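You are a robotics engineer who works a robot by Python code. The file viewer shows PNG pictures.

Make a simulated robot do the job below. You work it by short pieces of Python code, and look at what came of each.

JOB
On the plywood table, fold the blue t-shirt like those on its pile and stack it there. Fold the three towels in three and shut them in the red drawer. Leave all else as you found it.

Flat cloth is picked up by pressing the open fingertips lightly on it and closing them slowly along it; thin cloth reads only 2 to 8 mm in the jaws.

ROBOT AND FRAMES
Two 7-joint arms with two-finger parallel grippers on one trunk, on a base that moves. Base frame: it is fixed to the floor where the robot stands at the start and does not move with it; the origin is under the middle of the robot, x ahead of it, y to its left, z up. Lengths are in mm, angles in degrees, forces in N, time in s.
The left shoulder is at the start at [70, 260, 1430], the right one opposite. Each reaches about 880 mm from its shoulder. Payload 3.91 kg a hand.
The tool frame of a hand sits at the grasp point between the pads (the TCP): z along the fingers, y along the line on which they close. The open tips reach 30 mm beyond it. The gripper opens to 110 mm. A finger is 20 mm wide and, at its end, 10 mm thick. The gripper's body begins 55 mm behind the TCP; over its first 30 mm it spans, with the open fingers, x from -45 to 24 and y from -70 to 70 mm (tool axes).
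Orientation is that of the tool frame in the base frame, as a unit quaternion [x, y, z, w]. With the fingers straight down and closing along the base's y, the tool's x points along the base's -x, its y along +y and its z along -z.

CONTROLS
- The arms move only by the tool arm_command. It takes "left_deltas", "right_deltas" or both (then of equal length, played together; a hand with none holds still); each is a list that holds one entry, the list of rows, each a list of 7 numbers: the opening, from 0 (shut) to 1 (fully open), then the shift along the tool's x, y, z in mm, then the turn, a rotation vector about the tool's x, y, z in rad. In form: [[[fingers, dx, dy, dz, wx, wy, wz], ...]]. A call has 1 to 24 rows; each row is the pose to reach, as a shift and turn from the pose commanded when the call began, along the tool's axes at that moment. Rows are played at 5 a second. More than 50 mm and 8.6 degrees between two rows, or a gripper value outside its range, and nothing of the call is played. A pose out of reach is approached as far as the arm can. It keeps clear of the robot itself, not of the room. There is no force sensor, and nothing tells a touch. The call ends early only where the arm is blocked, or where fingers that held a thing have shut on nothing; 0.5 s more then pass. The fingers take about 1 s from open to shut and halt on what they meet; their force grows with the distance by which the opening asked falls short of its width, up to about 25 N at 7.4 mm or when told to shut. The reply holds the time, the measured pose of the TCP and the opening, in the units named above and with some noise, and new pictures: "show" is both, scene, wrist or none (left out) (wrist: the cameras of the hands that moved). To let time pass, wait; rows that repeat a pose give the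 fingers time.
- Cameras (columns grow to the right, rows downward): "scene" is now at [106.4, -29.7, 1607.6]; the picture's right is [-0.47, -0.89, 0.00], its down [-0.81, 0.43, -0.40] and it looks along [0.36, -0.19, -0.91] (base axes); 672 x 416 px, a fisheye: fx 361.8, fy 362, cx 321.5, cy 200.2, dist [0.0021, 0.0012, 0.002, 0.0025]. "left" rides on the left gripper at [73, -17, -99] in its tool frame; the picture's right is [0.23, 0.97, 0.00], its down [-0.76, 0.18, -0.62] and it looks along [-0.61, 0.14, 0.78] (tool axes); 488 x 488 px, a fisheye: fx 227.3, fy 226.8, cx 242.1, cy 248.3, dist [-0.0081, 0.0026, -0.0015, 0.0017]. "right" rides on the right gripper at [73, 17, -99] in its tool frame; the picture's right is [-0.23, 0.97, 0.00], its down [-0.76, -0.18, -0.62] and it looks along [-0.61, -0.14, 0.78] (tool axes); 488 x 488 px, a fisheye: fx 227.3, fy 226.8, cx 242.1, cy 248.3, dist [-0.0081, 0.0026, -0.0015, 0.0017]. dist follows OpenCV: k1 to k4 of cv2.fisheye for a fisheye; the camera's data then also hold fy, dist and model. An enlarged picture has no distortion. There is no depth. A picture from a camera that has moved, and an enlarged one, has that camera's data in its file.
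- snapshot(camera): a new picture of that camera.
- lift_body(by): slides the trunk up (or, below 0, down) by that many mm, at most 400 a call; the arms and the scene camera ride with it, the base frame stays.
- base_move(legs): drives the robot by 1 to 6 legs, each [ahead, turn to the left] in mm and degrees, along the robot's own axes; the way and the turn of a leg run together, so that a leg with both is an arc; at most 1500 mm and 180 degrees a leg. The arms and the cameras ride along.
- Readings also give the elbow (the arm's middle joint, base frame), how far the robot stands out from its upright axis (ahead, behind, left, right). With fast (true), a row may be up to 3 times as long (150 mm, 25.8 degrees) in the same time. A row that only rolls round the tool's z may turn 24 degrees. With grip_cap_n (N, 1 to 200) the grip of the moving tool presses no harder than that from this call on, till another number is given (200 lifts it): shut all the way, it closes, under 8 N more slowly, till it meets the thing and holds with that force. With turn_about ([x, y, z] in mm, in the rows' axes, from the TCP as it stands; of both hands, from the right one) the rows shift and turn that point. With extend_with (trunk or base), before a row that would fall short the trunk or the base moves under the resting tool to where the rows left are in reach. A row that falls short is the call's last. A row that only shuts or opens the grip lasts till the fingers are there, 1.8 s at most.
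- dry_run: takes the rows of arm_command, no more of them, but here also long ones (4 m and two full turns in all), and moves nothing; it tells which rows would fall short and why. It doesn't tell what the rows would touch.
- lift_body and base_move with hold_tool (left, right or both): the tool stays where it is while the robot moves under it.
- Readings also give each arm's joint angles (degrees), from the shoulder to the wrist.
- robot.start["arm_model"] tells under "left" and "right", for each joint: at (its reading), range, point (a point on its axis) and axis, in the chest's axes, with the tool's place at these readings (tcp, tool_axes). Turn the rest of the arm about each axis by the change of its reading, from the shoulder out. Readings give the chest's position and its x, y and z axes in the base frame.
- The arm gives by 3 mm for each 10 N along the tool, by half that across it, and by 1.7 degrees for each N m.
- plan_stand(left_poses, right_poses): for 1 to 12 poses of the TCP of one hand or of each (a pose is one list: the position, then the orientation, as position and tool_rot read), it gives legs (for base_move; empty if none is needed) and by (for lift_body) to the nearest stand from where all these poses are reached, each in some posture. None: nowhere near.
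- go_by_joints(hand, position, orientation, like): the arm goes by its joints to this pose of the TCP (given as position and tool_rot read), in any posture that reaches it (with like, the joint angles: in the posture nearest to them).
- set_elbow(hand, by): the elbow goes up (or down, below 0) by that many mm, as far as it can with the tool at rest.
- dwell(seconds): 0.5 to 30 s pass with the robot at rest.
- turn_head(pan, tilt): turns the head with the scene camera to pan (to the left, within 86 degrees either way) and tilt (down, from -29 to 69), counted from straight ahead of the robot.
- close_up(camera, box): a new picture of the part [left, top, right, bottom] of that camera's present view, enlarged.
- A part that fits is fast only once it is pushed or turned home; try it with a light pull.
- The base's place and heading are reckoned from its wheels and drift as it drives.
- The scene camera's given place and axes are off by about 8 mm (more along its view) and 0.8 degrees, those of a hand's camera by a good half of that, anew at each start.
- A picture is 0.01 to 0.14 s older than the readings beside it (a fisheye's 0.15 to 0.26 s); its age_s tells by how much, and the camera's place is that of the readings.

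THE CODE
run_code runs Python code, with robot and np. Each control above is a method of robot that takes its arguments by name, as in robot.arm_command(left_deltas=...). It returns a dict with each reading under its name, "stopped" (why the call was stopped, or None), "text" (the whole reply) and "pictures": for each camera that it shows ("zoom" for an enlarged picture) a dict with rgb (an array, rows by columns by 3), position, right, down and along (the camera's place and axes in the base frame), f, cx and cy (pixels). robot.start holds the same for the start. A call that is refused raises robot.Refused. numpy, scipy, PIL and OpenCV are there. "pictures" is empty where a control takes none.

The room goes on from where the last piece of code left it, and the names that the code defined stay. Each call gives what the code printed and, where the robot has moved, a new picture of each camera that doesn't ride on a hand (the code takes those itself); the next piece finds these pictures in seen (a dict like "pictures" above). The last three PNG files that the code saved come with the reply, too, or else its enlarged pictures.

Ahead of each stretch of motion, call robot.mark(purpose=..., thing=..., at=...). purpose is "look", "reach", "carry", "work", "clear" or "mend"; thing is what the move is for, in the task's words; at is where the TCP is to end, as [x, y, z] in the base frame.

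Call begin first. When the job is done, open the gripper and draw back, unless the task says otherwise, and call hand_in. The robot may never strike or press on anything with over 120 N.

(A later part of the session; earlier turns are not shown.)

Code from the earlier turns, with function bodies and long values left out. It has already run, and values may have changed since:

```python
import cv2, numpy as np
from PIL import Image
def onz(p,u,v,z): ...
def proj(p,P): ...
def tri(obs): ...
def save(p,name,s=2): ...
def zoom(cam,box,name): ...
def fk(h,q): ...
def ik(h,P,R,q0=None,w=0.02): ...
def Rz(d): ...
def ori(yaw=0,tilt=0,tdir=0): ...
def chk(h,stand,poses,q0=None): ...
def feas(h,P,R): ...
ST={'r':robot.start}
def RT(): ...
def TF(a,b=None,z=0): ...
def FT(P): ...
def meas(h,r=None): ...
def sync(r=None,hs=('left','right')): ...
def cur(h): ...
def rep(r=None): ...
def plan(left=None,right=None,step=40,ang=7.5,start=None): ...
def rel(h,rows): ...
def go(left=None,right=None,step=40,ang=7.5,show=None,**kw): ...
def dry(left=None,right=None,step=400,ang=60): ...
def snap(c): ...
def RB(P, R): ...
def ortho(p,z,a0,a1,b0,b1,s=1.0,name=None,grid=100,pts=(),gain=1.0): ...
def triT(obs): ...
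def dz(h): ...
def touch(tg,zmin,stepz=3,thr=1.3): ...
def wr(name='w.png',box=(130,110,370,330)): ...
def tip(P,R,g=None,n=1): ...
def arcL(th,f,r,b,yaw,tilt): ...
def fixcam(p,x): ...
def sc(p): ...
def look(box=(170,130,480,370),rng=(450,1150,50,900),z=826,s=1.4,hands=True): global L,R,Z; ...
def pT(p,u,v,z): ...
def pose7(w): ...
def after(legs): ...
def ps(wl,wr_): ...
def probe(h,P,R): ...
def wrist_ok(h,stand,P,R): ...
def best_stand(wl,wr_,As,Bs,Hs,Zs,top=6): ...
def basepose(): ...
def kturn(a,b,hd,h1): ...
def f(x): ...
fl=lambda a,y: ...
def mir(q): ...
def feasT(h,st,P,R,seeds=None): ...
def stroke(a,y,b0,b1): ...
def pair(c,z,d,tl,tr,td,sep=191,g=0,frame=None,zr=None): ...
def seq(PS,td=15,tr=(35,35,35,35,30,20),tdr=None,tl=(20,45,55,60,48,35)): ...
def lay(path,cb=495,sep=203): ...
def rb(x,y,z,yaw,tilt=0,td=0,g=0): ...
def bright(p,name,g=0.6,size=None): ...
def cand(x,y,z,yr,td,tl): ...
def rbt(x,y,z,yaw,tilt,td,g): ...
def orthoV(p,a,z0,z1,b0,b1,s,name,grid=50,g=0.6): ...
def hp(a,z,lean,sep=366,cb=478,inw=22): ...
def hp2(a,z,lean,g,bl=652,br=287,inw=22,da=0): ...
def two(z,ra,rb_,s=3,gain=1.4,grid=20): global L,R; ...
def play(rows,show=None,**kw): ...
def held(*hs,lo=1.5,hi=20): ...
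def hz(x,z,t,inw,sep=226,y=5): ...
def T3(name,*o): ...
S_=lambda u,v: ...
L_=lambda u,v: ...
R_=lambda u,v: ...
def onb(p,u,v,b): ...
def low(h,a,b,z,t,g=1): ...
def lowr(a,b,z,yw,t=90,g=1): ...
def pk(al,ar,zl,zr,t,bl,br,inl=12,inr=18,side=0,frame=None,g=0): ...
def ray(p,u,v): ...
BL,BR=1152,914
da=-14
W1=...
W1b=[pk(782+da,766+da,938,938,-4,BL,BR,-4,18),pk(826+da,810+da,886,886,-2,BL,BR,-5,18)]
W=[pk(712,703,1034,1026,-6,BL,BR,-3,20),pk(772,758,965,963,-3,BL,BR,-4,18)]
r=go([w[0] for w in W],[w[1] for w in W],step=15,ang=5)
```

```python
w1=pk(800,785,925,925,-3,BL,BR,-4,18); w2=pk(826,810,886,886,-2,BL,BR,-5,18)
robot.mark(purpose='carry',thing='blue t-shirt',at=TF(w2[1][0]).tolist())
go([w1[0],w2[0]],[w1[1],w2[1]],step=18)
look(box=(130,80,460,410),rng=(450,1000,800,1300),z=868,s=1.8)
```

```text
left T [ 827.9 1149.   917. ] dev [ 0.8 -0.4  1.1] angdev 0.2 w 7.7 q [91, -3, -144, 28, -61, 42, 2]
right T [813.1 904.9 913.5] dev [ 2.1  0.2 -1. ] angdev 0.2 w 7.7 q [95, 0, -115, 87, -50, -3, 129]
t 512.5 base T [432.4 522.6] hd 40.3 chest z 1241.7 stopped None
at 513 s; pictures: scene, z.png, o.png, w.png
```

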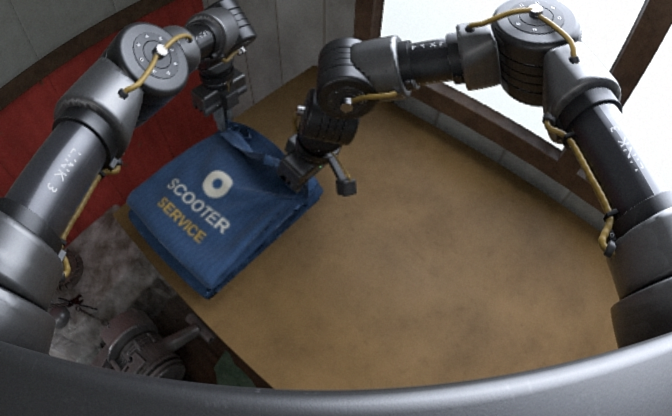

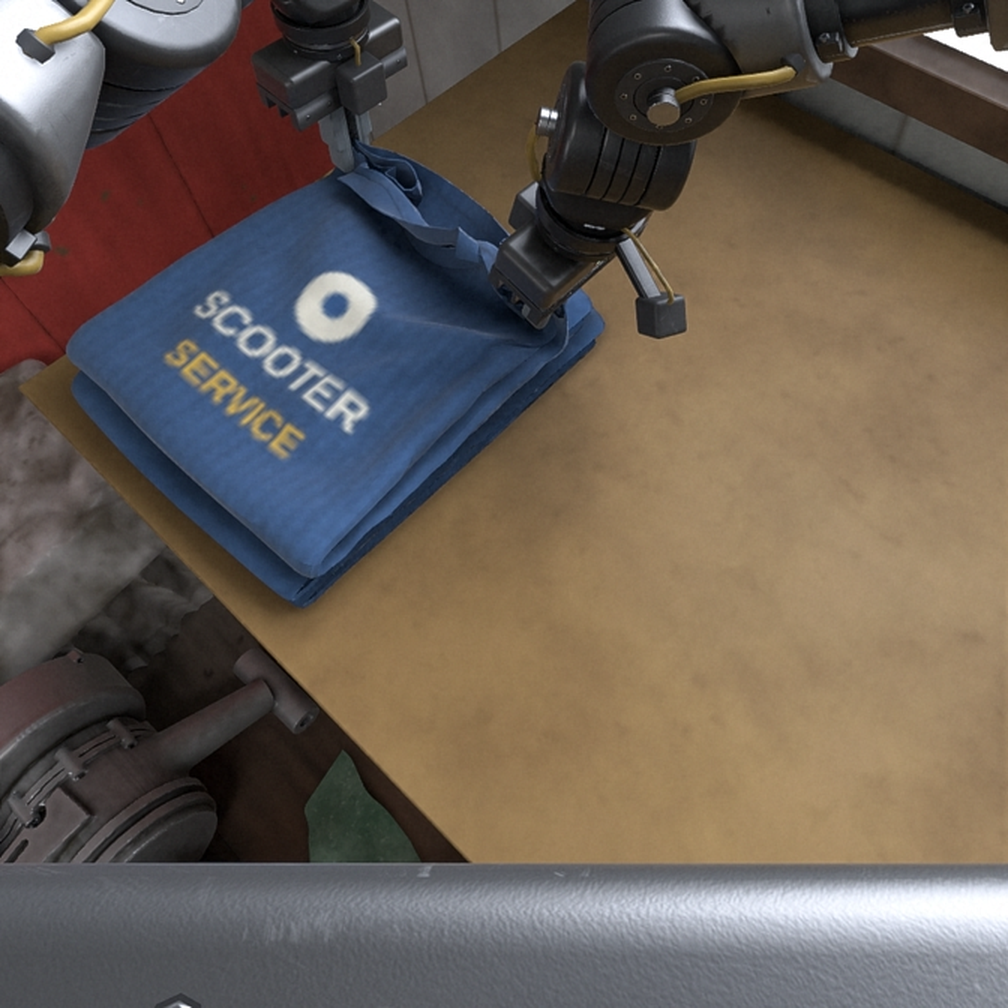

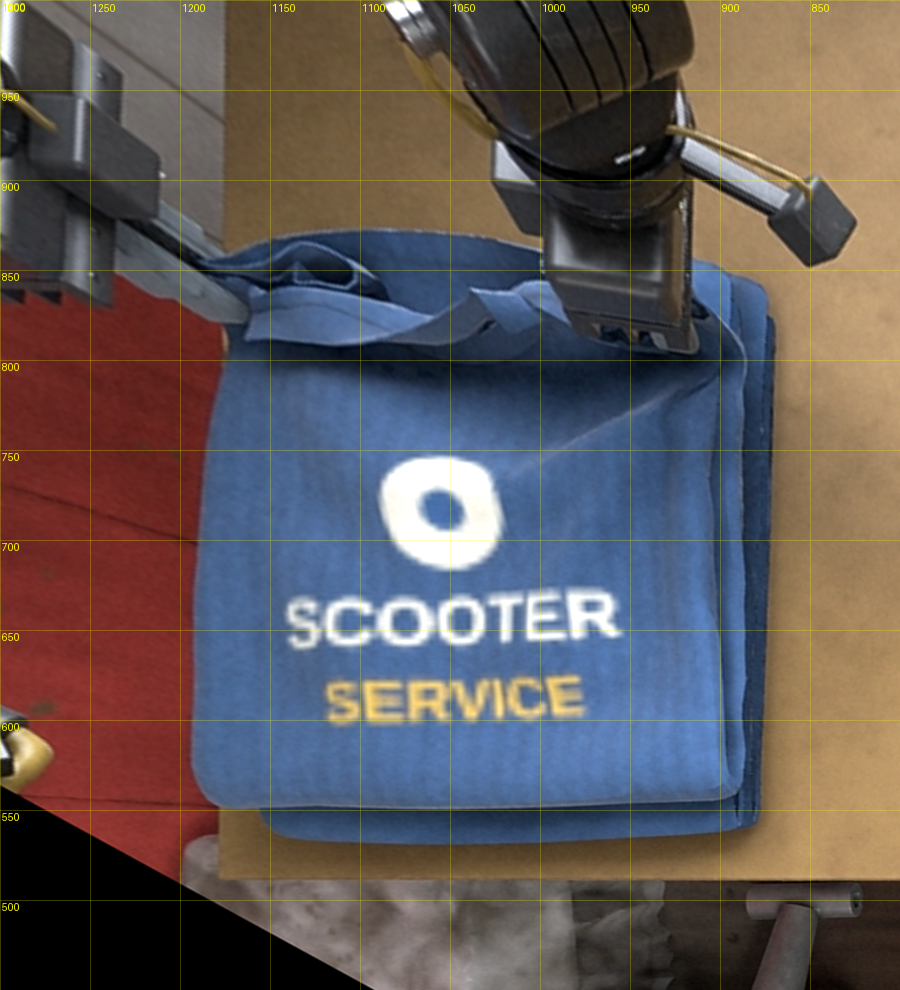

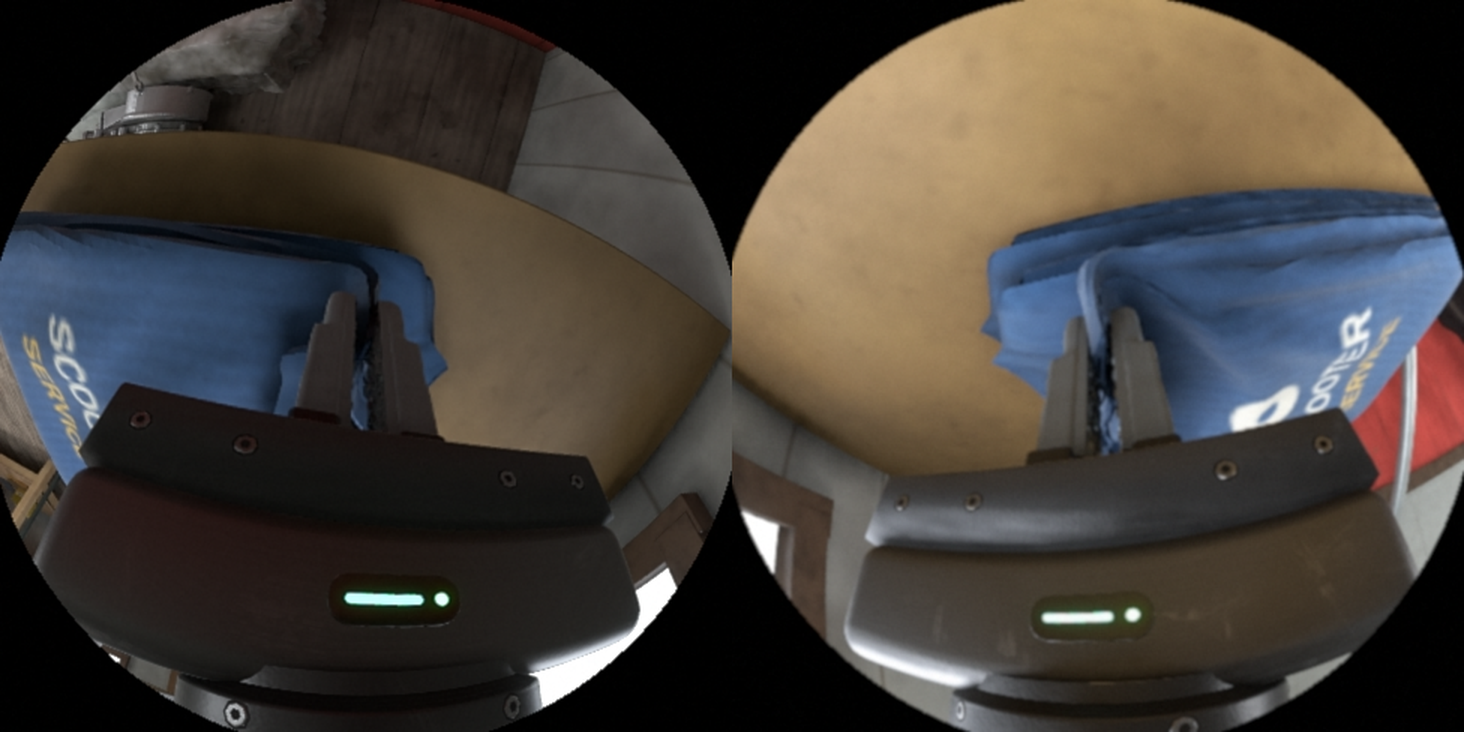

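```python
w1=pk(832,816,886,886,0,BL,BR,-6,18,g=.25); w2=pk(850,834,885,885,6,BL,BR,-8,18,g=.3); w3=pk(888,872,886,886,18,BL,BR,-10,18,g=.3); w4=pk(895,880,915,915,20,BL,BR,-10,18,g=.3)
robot.mark(purpose='clear',thing='blue t-shirt',at=TF(w4[1][0]).tolist())
go([w1[0][:3]+(3,),w2[0],w3[0],w4[0]],[w1[1][:3]+(3,),w2[1],w3[1],w4[1]],step=12)
look(box=(130,80,460,410),rng=(450,1000,800,1300),z=878,s=1.8)
```

```text
left T [ 886.1 1146.6  943. ] dev [ 1.2 -0.2  0.2] angdev 0.1 w 32.9 q [94, 11, -120, 52, -50, 8, 10]
right T [871.5 905.2 940.2] dev [ 1.3  0.4 -1.6] angdev 0.3 w 32.9 q [101, -5, -120, 88, -59, -15, 130]
t 515.8 base T [432.4 522.6] hd 40.3 chest z 1241.7 stopped None
at 516 s; pictures: scene, z.png, o.png, w.png
```

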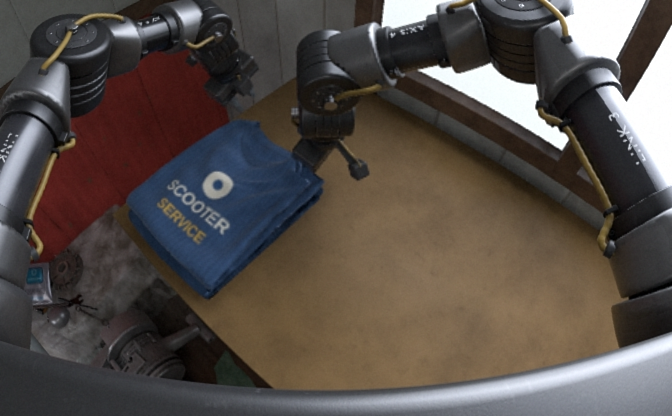

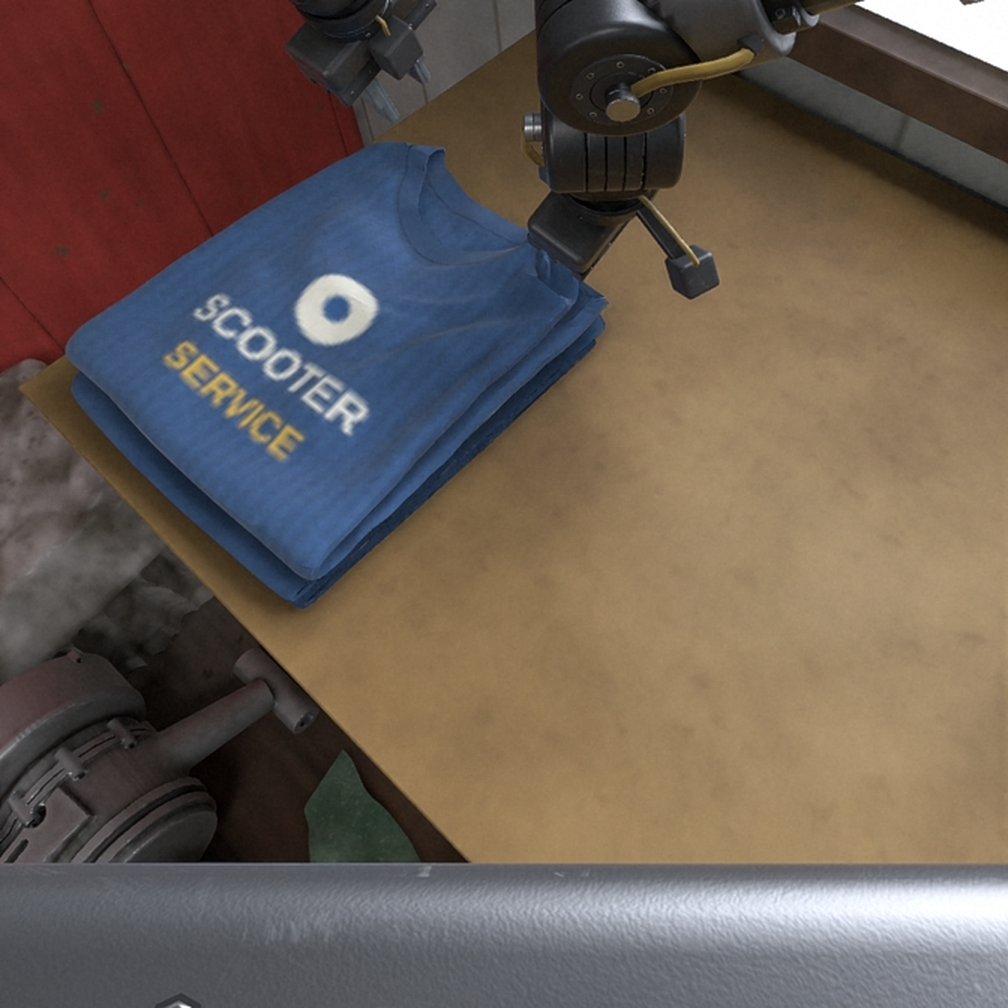

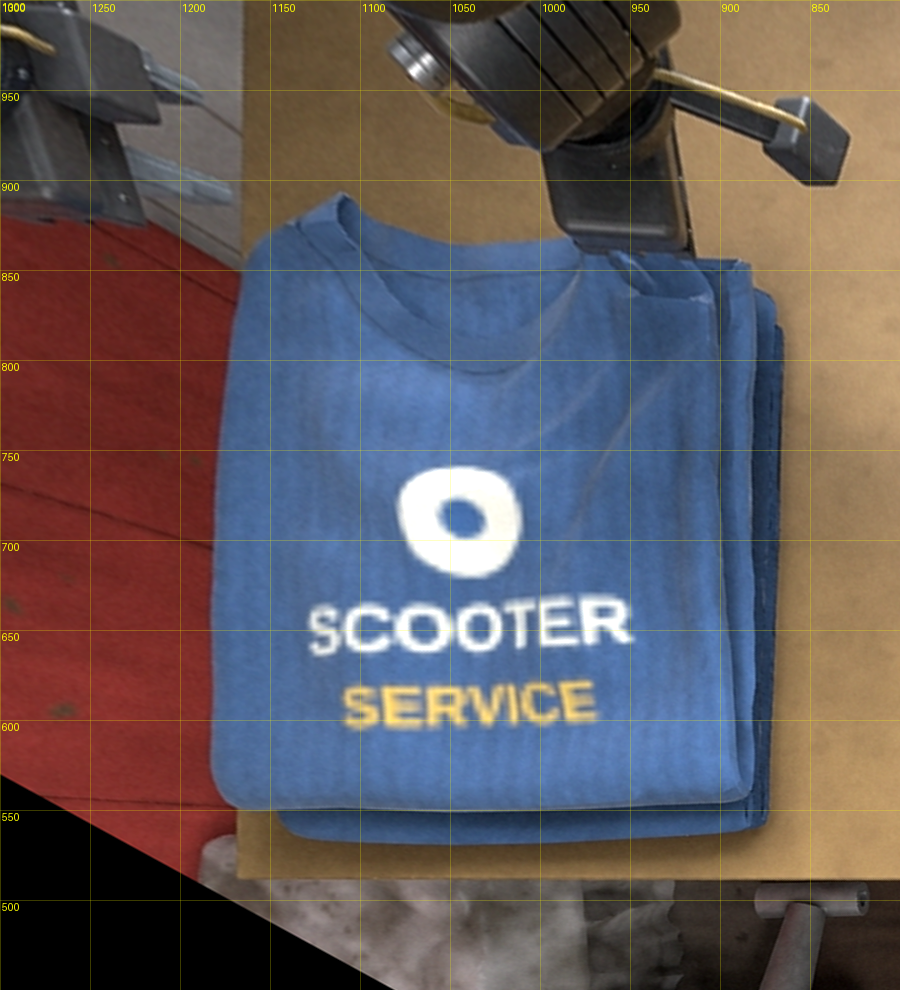

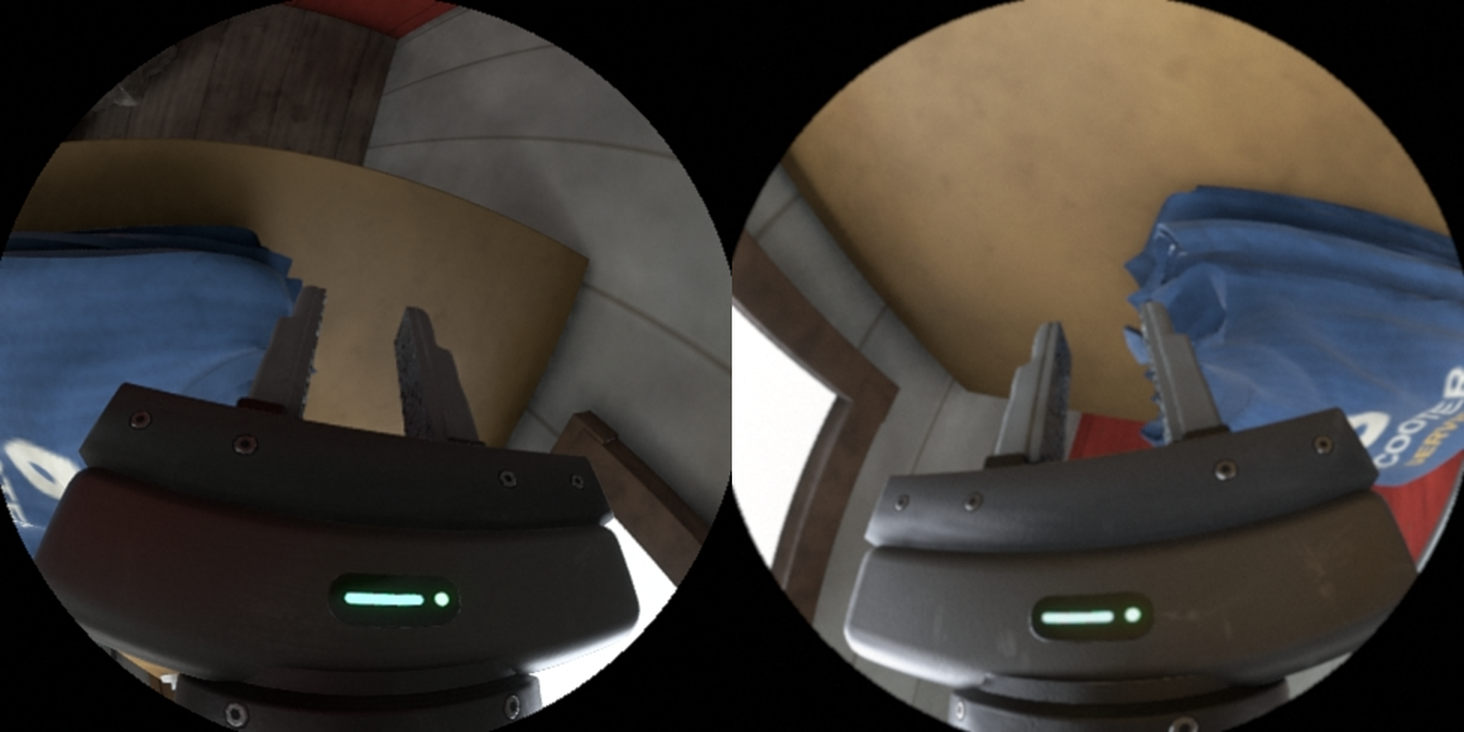

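```python
pz=zoom('right',[220,130,380,290],'w.png')
ps=sc(zoom('scene',[265,130,345,210],'z.png'))
```

```text
at 516 s; pictures: w.png, z.png
```

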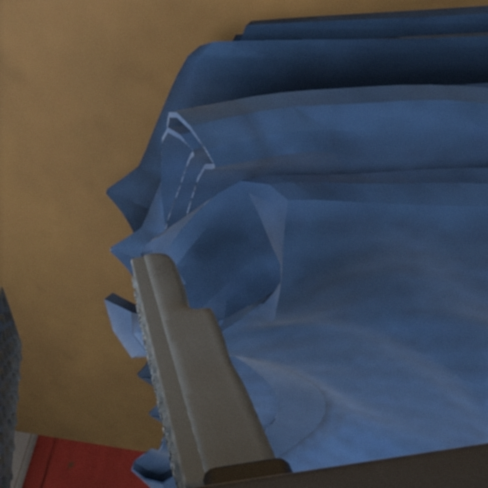

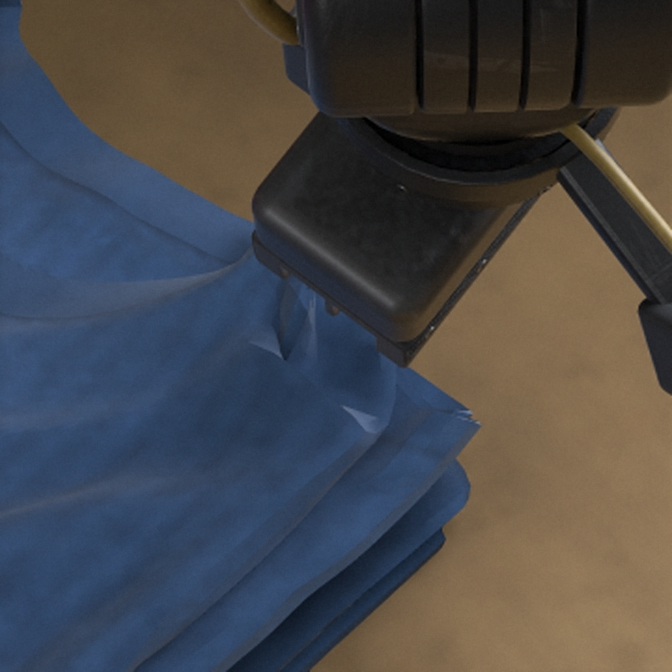

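```python
l=((800,1075,1030),ori(-85,12,40),.35); r_=((868,850,1010),ori(85,18,40),.35)
robot.mark(purpose='clear',thing='blue t-shirt',at=TF(r_[0]).tolist())
go([((870,1140,985),None,None),l],[((872,893,975),None,None),r_],step=30)
ps=sc(zoom('scene',[255,130,335,210],'z.png'))
R=snap('right'); Image.fromarray(R['rgb']).resize((976,976),Image.LANCZOS).save('w.png')
```

```text
left T [ 801.  1074.4 1030.2] dev [ 1.  -0.6  0.2] angdev 0.2 w 38.9 q [106, 19, -112, 81, -70, 7, 28]
right T [ 869.3  849.9 1009. ] dev [ 1.3 -0.1 -1. ] angdev 0.2 w 37.0 q [108, 2, -113, 98, -67, -3, 141]
t 517.5 base T [432.4 522.6] hd 40.3 chest z 1243.7 stopped None
at 518 s; pictures: scene, z.png, w.png
```

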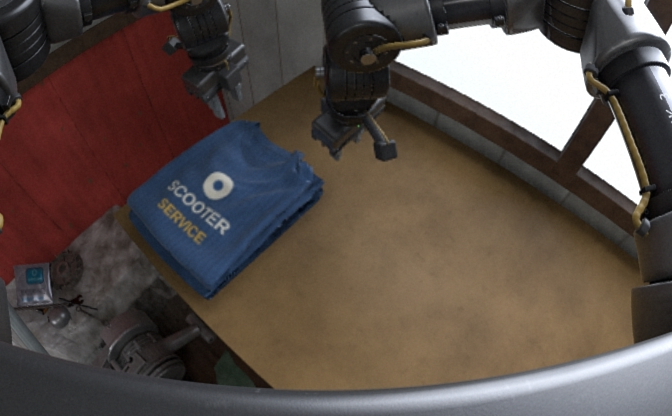

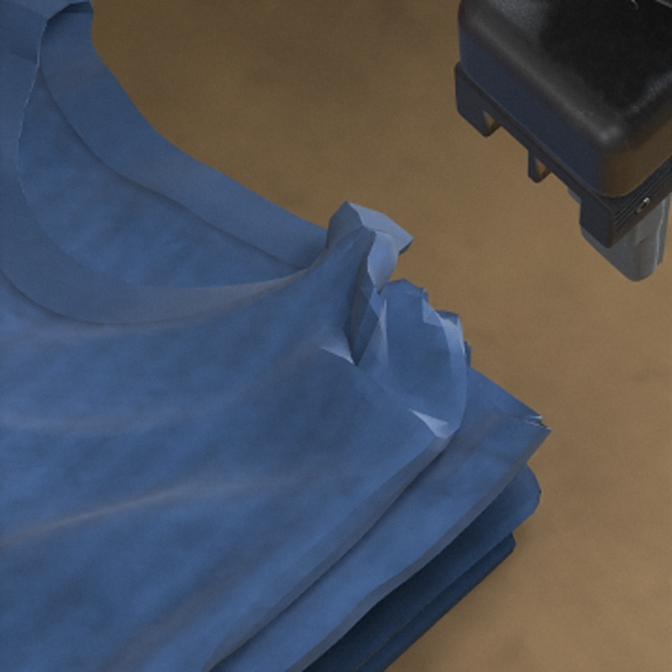

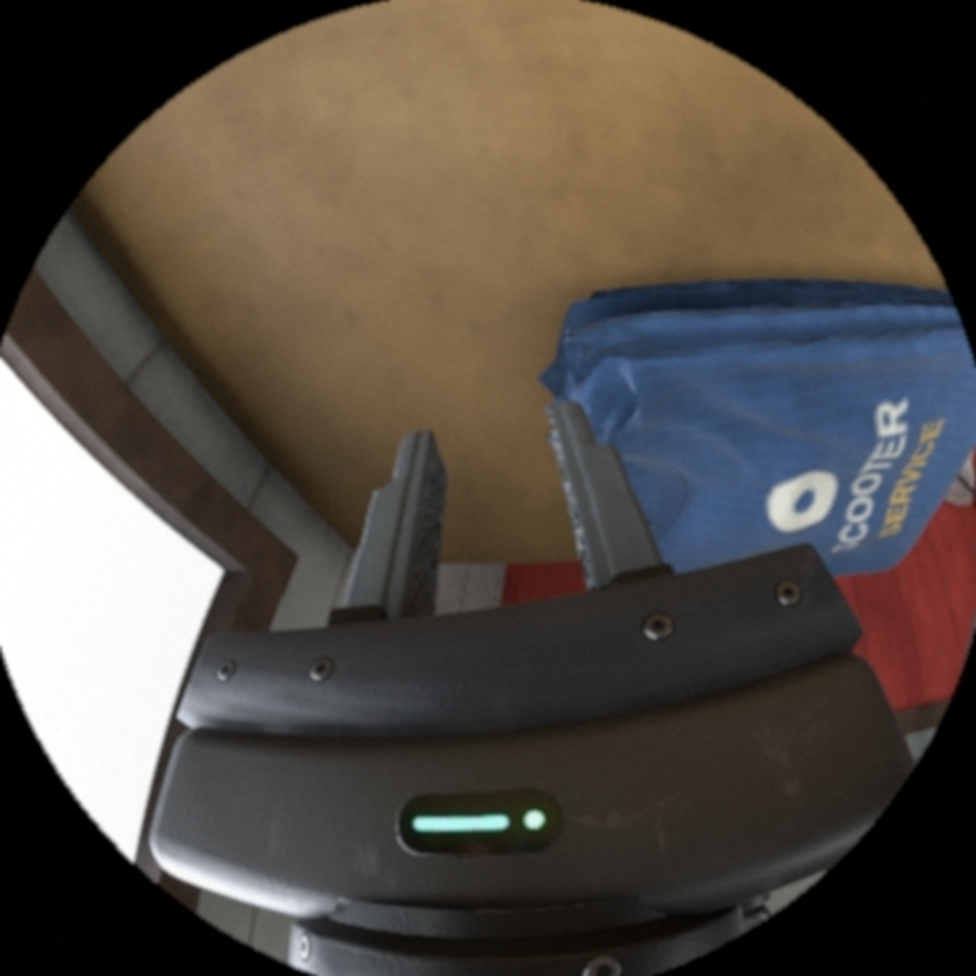

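```python
robot.mark(purpose='reach',thing='towels',at=TF(925,450,1010).tolist())
r=robot.base_move(legs=[[-80,0],[0,-40.3]]); sync(r); rep()
r=robot.turn_head(pan=-45,tilt=45); sync(r)
```

```text
left T [1009.8  655.2 1030.2] dev [0. 0. 0.] angdev 0.0 w 38.9 q [106, 19, -112, 81, -70, 7, 27]
right T [ 916.8  439.7 1008.9] dev [0. 0. 0.] angdev 0.0 w 37.0 q [108, 2, -113, 98, -67, -3, 140]
t 520.5 base T [369.  470.4] hd -0.3 chest z 1243.7 stopped None
at 522 s; pictures: scene
```

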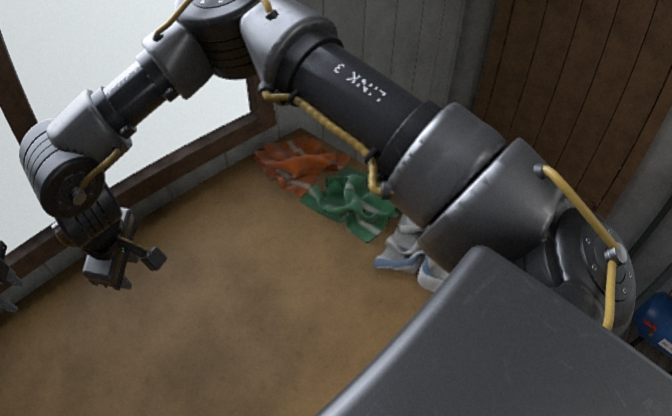

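```python
Z=sc(zoom('scene',[245,105,365,225],'/tmp/z1.bmp')); bright(Z,'z.png',.7,1008)
Z2=sc(zoom('scene',[295,145,415,265],'/tmp/z1.bmp')); bright(Z2,'w.png',.7,1008)
Z3=sc(zoom('scene',[240,100,460,320],'/tmp/z1.bmp'))
ortho(Z3,828,500,1230,-280,150,1.4,'o.png',grid=50,gain=1.5)
print(ST['r']['text'][-900:])
```

```text
t: 522.1
left_position: [1165.7, 298.4, 1030.2]
left_tool_rot: [0.945, 0.31, 0.084, 0.063]
left_width: 38.9
left_joint angles: [106.0, 18.7, -112.0, 80.6, -70.1, 7.0, 27.3]
left_elbow: [1018.0, 528.0, 1334.0]
right_position: [1009.1, 123.7, 1008.8]
right_tool_rot: [-0.225, 0.962, -0.082, 0.133]
right_width: 37.0
right_joint angles: [108.1, 2.3, -113.2, 98.2, -67.1, -3.1, 140.4]
right_elbow: [833.0, -44.0, 1350.0]
trunk travel left (down, up): [-754.0, 186.0]
robot x, y, heading: [499.8, 328.1, -18.8]
stands out: [690.0, 280.0, 430.0, 330.0]
chest position: [500.8, 328.7, 1243.7]
chest axes: [[0.9477, -0.3191, -0.0002], [0.3191, 0.9477, -0.0001], [0.0003, 0.0, 1.0]]
head pan, tilt: [-44.9, 45.0]
at 522 s; pictures: z.png, w.png, o.png
```

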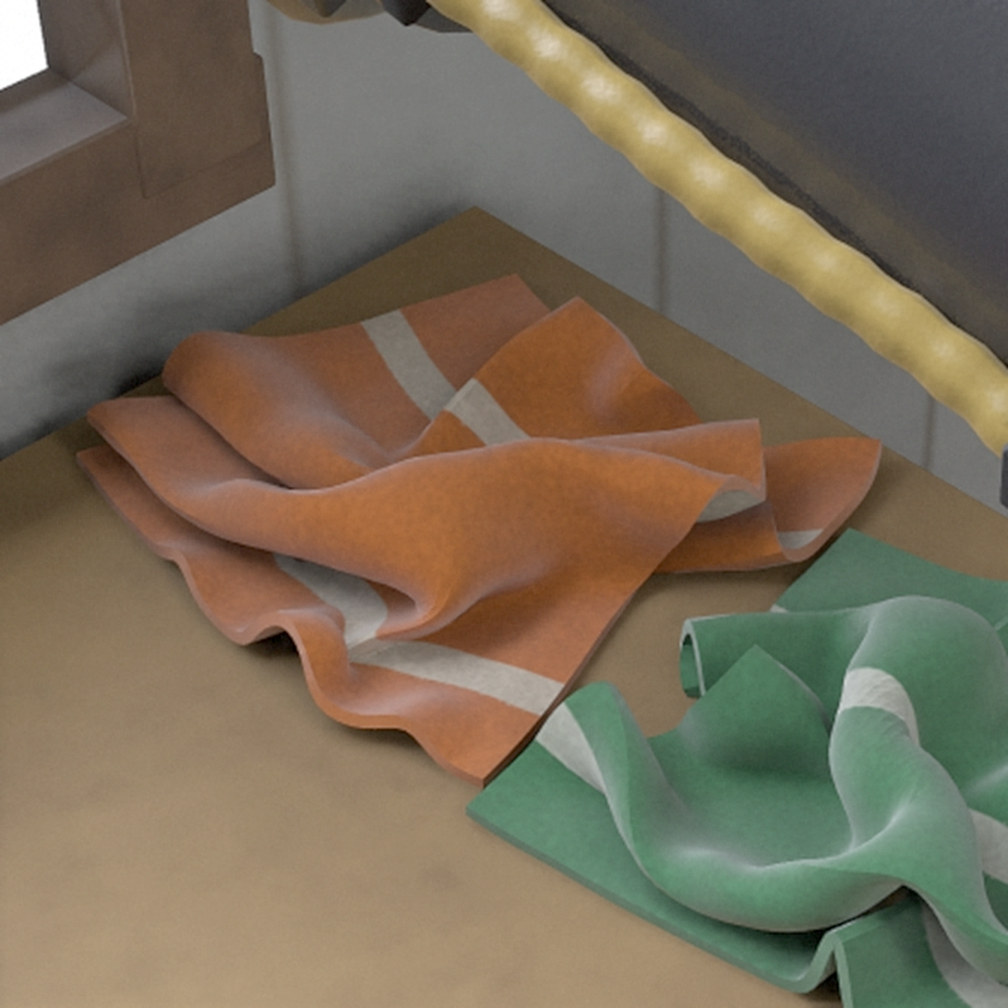

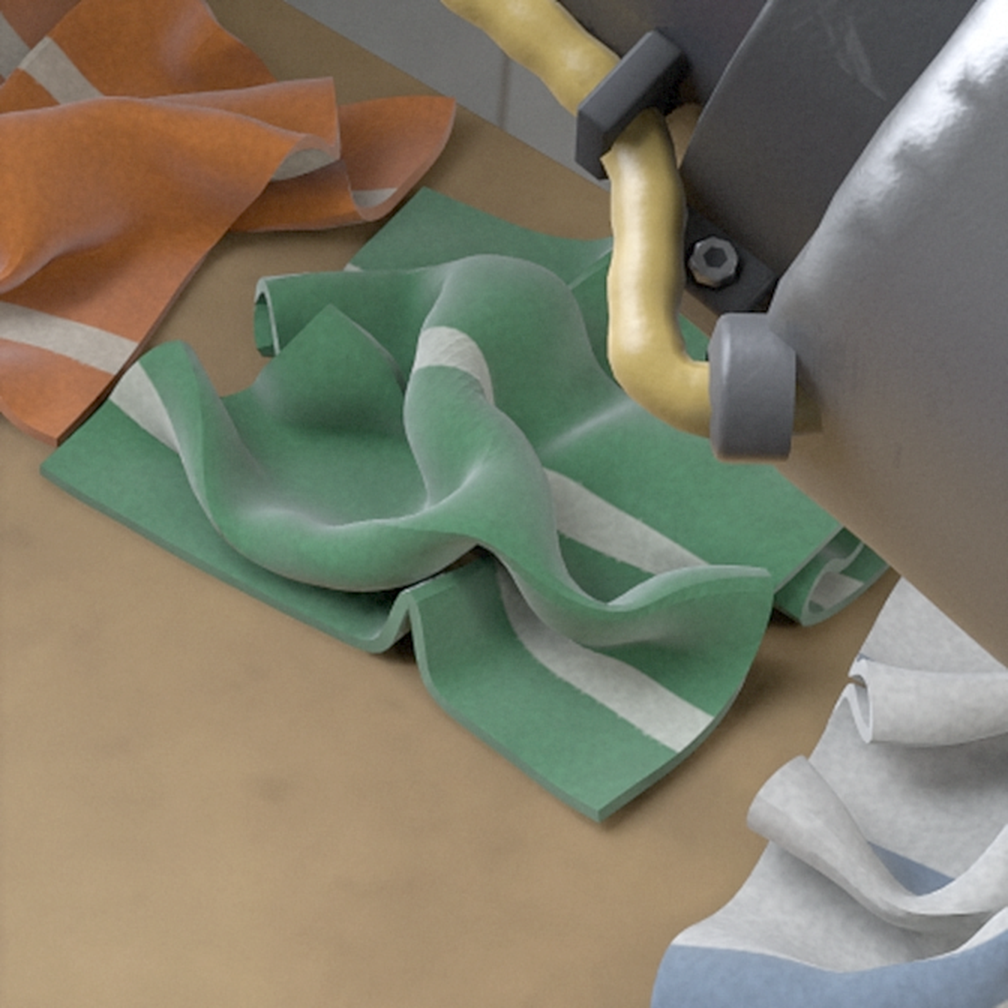

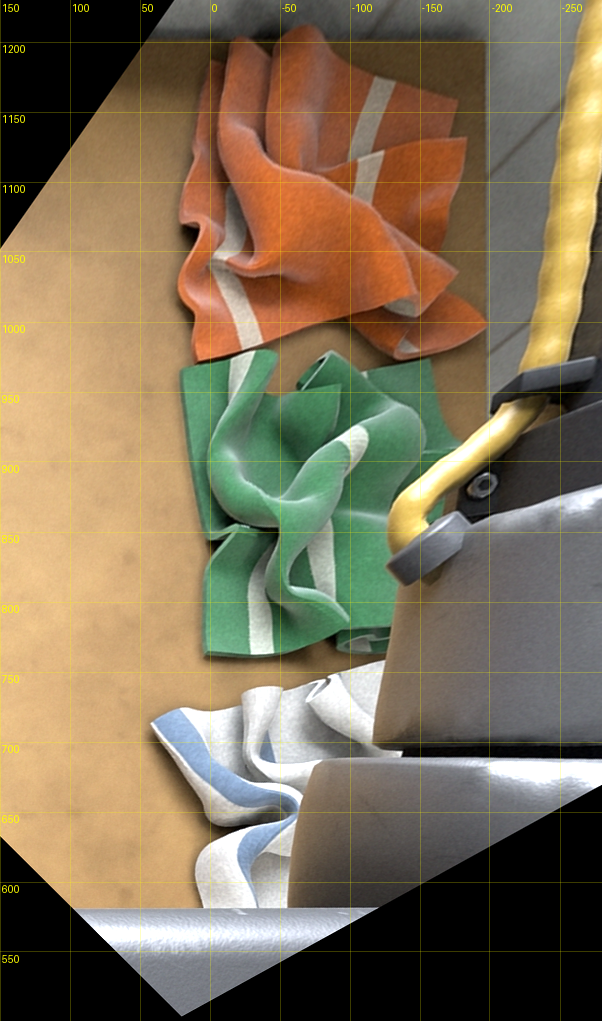

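```python
ZO,ZG=Z,Z2
robot.mark(purpose='reach',thing='red drawer',at=TF(442,-60,1010).tolist())
r=robot.base_move(legs=[[-40,0],[0,-72]]); sync(r); rep()
r=robot.turn_head(pan=0,tilt=58); sync(r)
```

```text
left T [ 718.6  -69.3 1030.8] dev [0. 0. 0.] angdev 0.0 w 38.9 q [106, 19, -112, 81, -70, 7, 27]
right T [ 484.4  -54.6 1009.2] dev [0. 0. 0.] angdev 0.0 w 37.0 q [108, 2, -113, 98, -67, -3, 140]
t 526.3 base T [328.3 468.6] hd -70.5 chest z 1243.7 stopped None
at 528 s; pictures: scene
```

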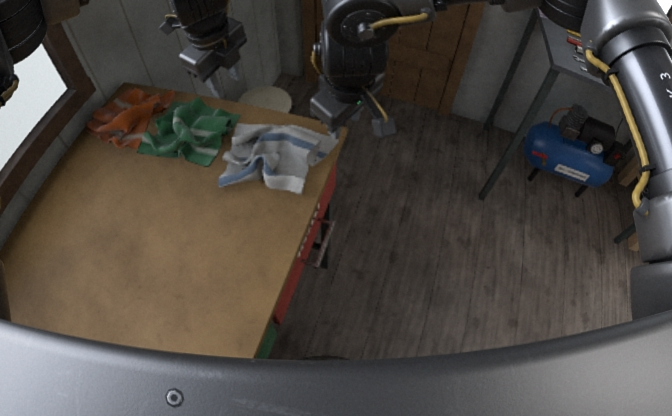

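```python
Z=sc(zoom('scene',[270,180,380,290],'/tmp/z1.bmp')); bright(Z,'z.png',.5)
R=snap('right'); bright(R,'w.png',.6,976)
ZW=sc(zoom('scene',[205,90,345,230],'/tmp/z1.bmp'))
ortho(ZW,826,470,800,-250,100,2.5,'o.png',grid=50,gain=1.2)
print(FT(Z['position']),Z['rgb'].shape)
```

```text
[ 376.3  356.5 1432.7] (672, 672, 3)
at 528 s; pictures: z.png, w.png, o.png
```

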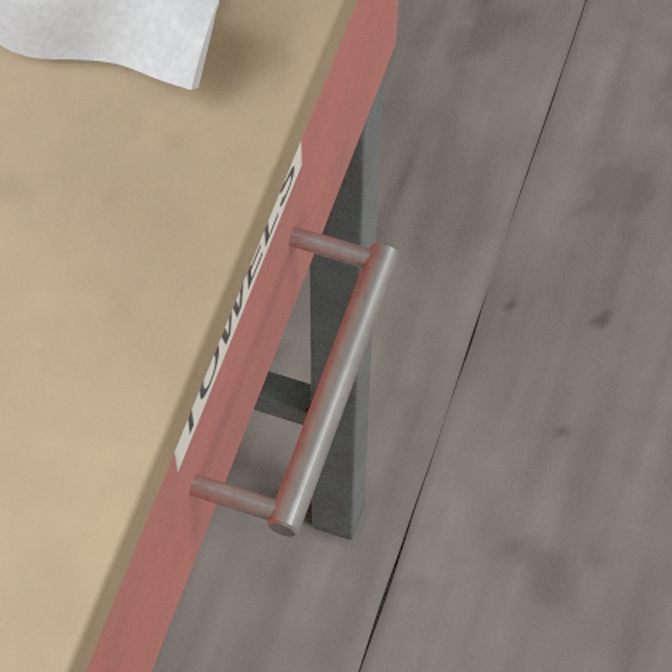

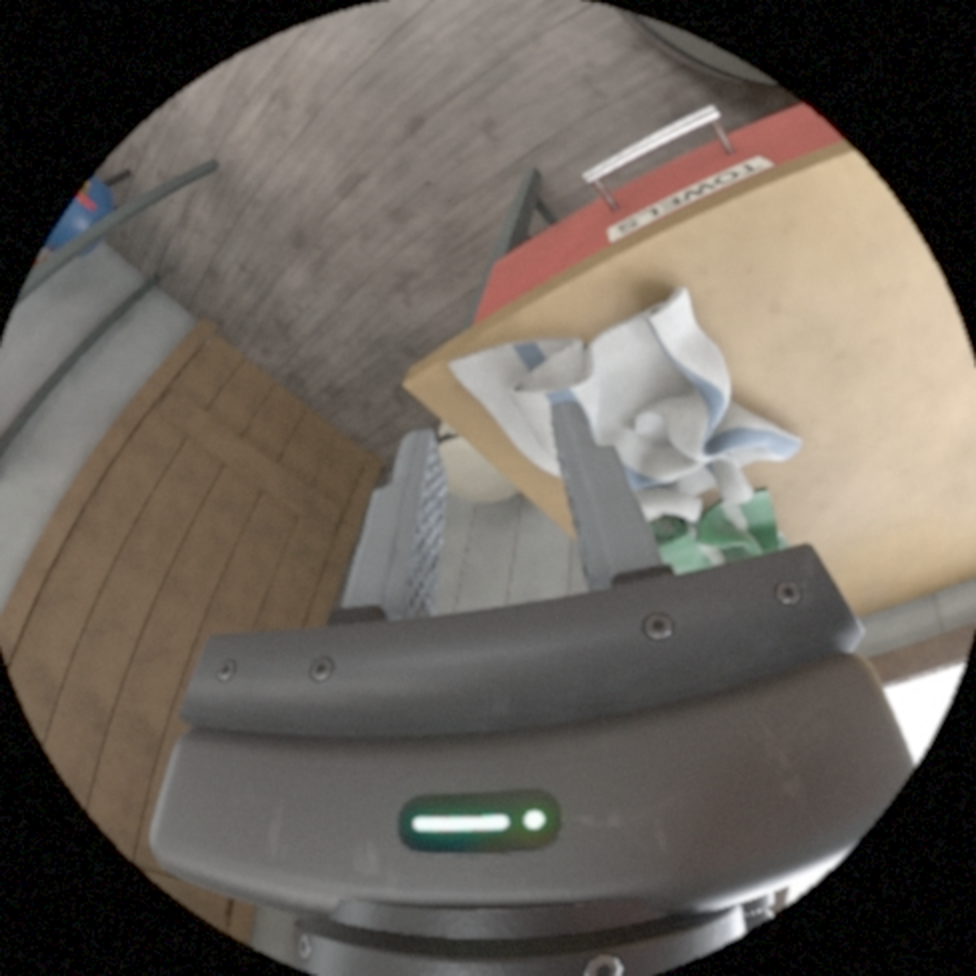

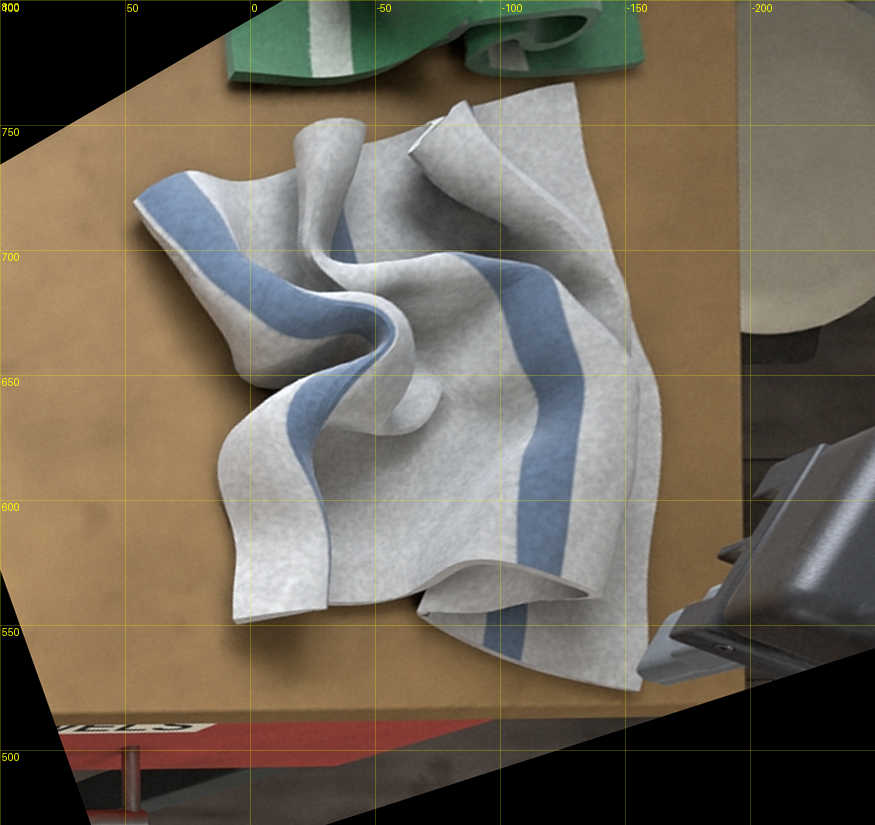

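```python
T3('bar near',(Z,284,527),(R,717/2,112/2)); T3('bar far',(Z,384,249),(R,586/2,177/2))
T3('post near',(Z,195,485),(R,729/2,151/2)); T3('post far',(Z,294,237),(R,613/2,207/2))
T3('table corner',(snap('scene') and sc(snap('scene')),347,127),(R,404/2,383/2))
st=(*basepose(),ST['r']['chest position'][2]); print(st)
for tilt in (50,60,75):
  for yaw in (90,-90):
    Rh=ori(yaw,tilt,0)
    print(tilt,yaw,Rh[:,0].round(2),Rh[:,1].round(2),[ (lambda q: None if q is None else q.round(0).astype(int).tolist())(feasT('right',st,(a,45,722),Rh)) for a in (460,300,120)])
```

```text
bar near [490.6  98.3 705.8] [3.3 3.3]
bar far [493.1 -22.8 700.3] [2.2 2.2]
post near [526.   92.3 700.8] [2. 2.]
post far [528.6 -19.2 694.8] [2. 2.]
table corner [ 522.1 -206.   822.8] [2.3 2.3]
(np.float64(328.2873400746503), np.float64(468.58525621994437), np.float64(-70.5), 1243.7)
50 90 [-0. -1. -0.] [-0.6  0.  -0.8] [[24, 25, -60, 90, -32, -19, -58], [13, 44, -52, 101, -33, -8, -61], [3, 64, -50, 97, -25, 15, -66]]
50 -90 [-0.  1. -0.] [0.6 0.  0.8] [[5, -11, 10, 83, -73, -50, 81], [14, 44, -52, 101, -33, -8, 119], [10, 67, -62, 98, -19, 16, 117]]
60 90 [-0. -1. -0.] [-0.5  0.  -0.9] [[23, 27, -63, 87, -23, -6, -62], [12, 45, -55, 96, -25, 6, -65], [5, 64, -57, 91, -17, 29, -67]]
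60 -90 [-0.  1. -0.] [0.5 0.  0.9] [[4, -6, 7, 79, -71, -35, 80], [8, 43, -46, 95, -31, 5, 112], [0, 62, -47, 90, -24, 28, 110]]
75 90 [-0. -1. -0.] [-0.3  0.  -1. ] [[24, 27, -72, 79, -7, 16, -62], [15, 45, -65, 87, -9, 27, -64], [12, 60, -74, 79, 4, 50, -59]]
75 -90 [-0.  1. -0.] [0.3 0.  1. ] [[6, -6, 13, 66, -75, -18, 69], [2, 35, -31, 84, -41, 22, 99], [-6, 44, -14, 70, -64, 39, 81]]
at 528 s; pictures: none, as the robot has not moved
```

```python
print(pT(Z,284,527,714),pT(Z,384,249,714),pT(Z,195,485,714))
RH=ori(-90,62,0)
pre=np.array([491,38,706.])-90*RH[:,2]
w=[((405,-10,900),ori(-60,38,10),.36),(pre,RH,.36)]
dry(right=w,step=100,ang=20)
robot.mark(purpose='reach',thing='red drawer',at=TF(pre).tolist())
go(right=w,step=35)
R0=R; R=snap('right'); bright(R,'w.png',.6,976)
Z=sc(zoom('scene',[280,180,390,290],'/tmp/z1.bmp')); bright(Z,'z.png',.5)
```

```text
[486.  101.7 714. ] [488.7 -15.3 714. ] [521.3  97.5 714. ]
every row is in reach
left T [ 719.   -69.2 1030.8] dev [-0.1 -0.   0.3] angdev 0.2 w 38.9 q [106, 19, -112, 81, -70, 7, 27]
right T [411.   37.6 748.6] dev [-0.5 -0.4  0.3] angdev 0.3 w 39.8 q [45, 38, -102, 96, 6, -1, 137]
t 530.8 base T [328.3 468.6] hd -70.5 chest z 1243.8 stopped None
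at 531 s; pictures: scene, w.png, z.png
```

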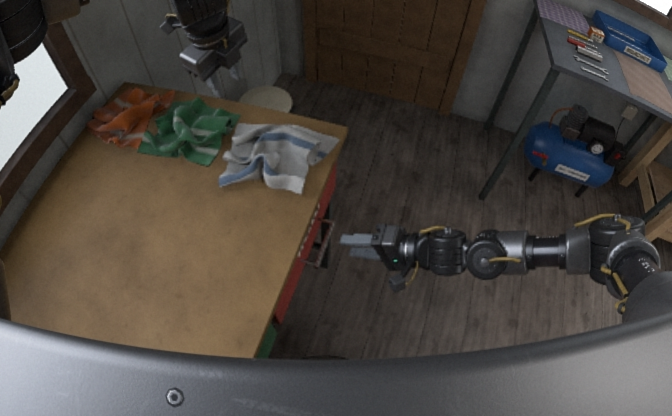

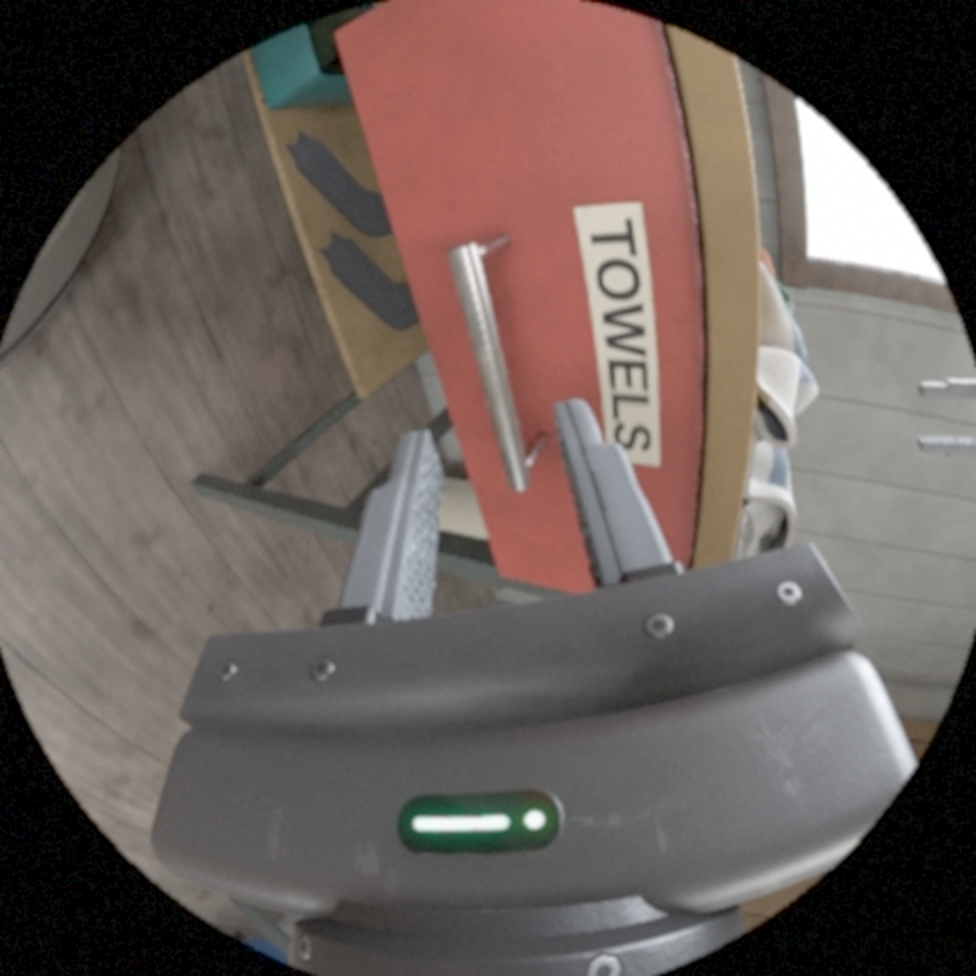

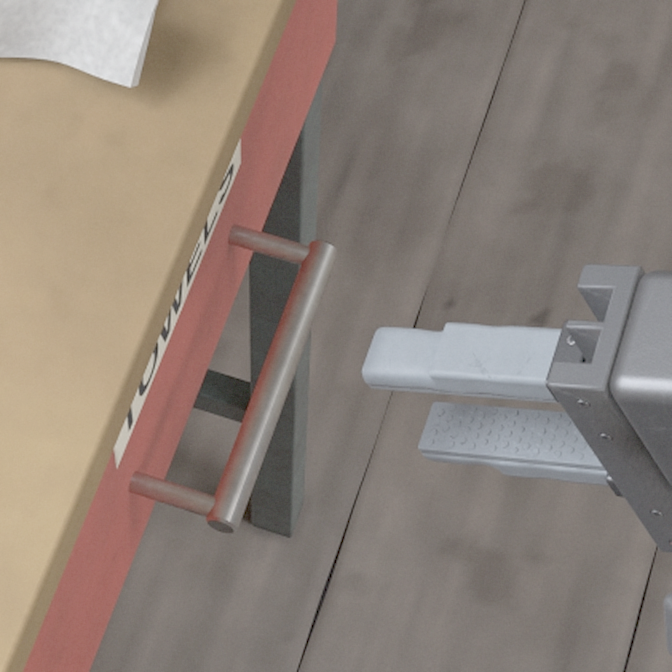

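```python
T3('bar near',(Z,222,523),(R,465/2,250/2),(R0,717/2,112/2)); T3('bar far',(Z,323,246),(R,518/2,487/2),(R0,586/2,177/2))
T3('bar near w',(R,465/2,250/2),(R0,717/2,112/2)); T3('bar far w',(R,518/2,487/2),(R0,586/2,177/2))
T3('post near w',(R,507/2,241/2),(R0,729/2,151/2)); T3('post far w',(R,542/2,436/2),(R0,613/2,207/2))
```

```text
bar near [489.7  94.9 711.5] [5.2 6.  3.5]
bar far [489.5 -23.3 710.3] [4.4 6.6 3.9]
bar near w [491.1  92.6 713.1] [4. 4.]
bar far w [489.5 -25.4 711.7] [4.9 4.9]
post near w [523.4  87.4 714.8] [2. 2.]
post far w [524.3 -20.  711.2] [2.5 2.5]
at 531 s; pictures: none, as the robot has not moved
```

```python
HG=np.array([489,35,712.])-15*RH[:,2]
robot.mark(purpose='reach',thing='red drawer',at=TF(HG).tolist())
go(right=[(HG,RH,.33),(HG,RH,0)],step=25)
print(ST['r']['right_width'])
if held('right',lo=5,hi=20):
    robot.mark(purpose='work',thing='red drawer',at=TF(HG-[180,0,0]).tolist())
    go(right=[(HG-[20,0,0],RH,0,2),(HG-[180,0,0],RH,0)],step=22)
Z=sc(zoom('scene',[260,150,460,350],'/tmp/z1.bmp')); bright(Z,'z.png',.6)
R=snap('right'); bright(R,'w.png',.6,732)
```

```text
left T [ 718.6  -69.5 1030.5] dev [-0.5 -0.4  0. ] angdev 0.0 w 38.9 q [106, 19, -112, 81, -70, 7, 27]
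right T [474.2  35.1 716.7] dev [-1.6  0.1 -2.3] angdev 0.3 w 11.8 q [44, 27, -102, 83, 5, 0, 138]
t 532.5 base T [328.3 468.6] hd -70.5 chest z 1243.6 stopped None
11.8
left T [ 718.4  -70.4 1030.8] dev [-0.7 -1.3  0.3] angdev 0.0 w 38.9 q [106, 19, -112, 81, -70, 7, 27]
right T [297.   32.9 716.4] dev [ 1.3 -2.1 -2.6] angdev 0.3 w 11.8 q [41, 49, -105, 93, 10, 12, 132]
t 534.9 base T [328.3 468.6] hd -70.5 chest z 1243.4 stopped None
at 535 s; pictures: scene, z.png, w.png
```

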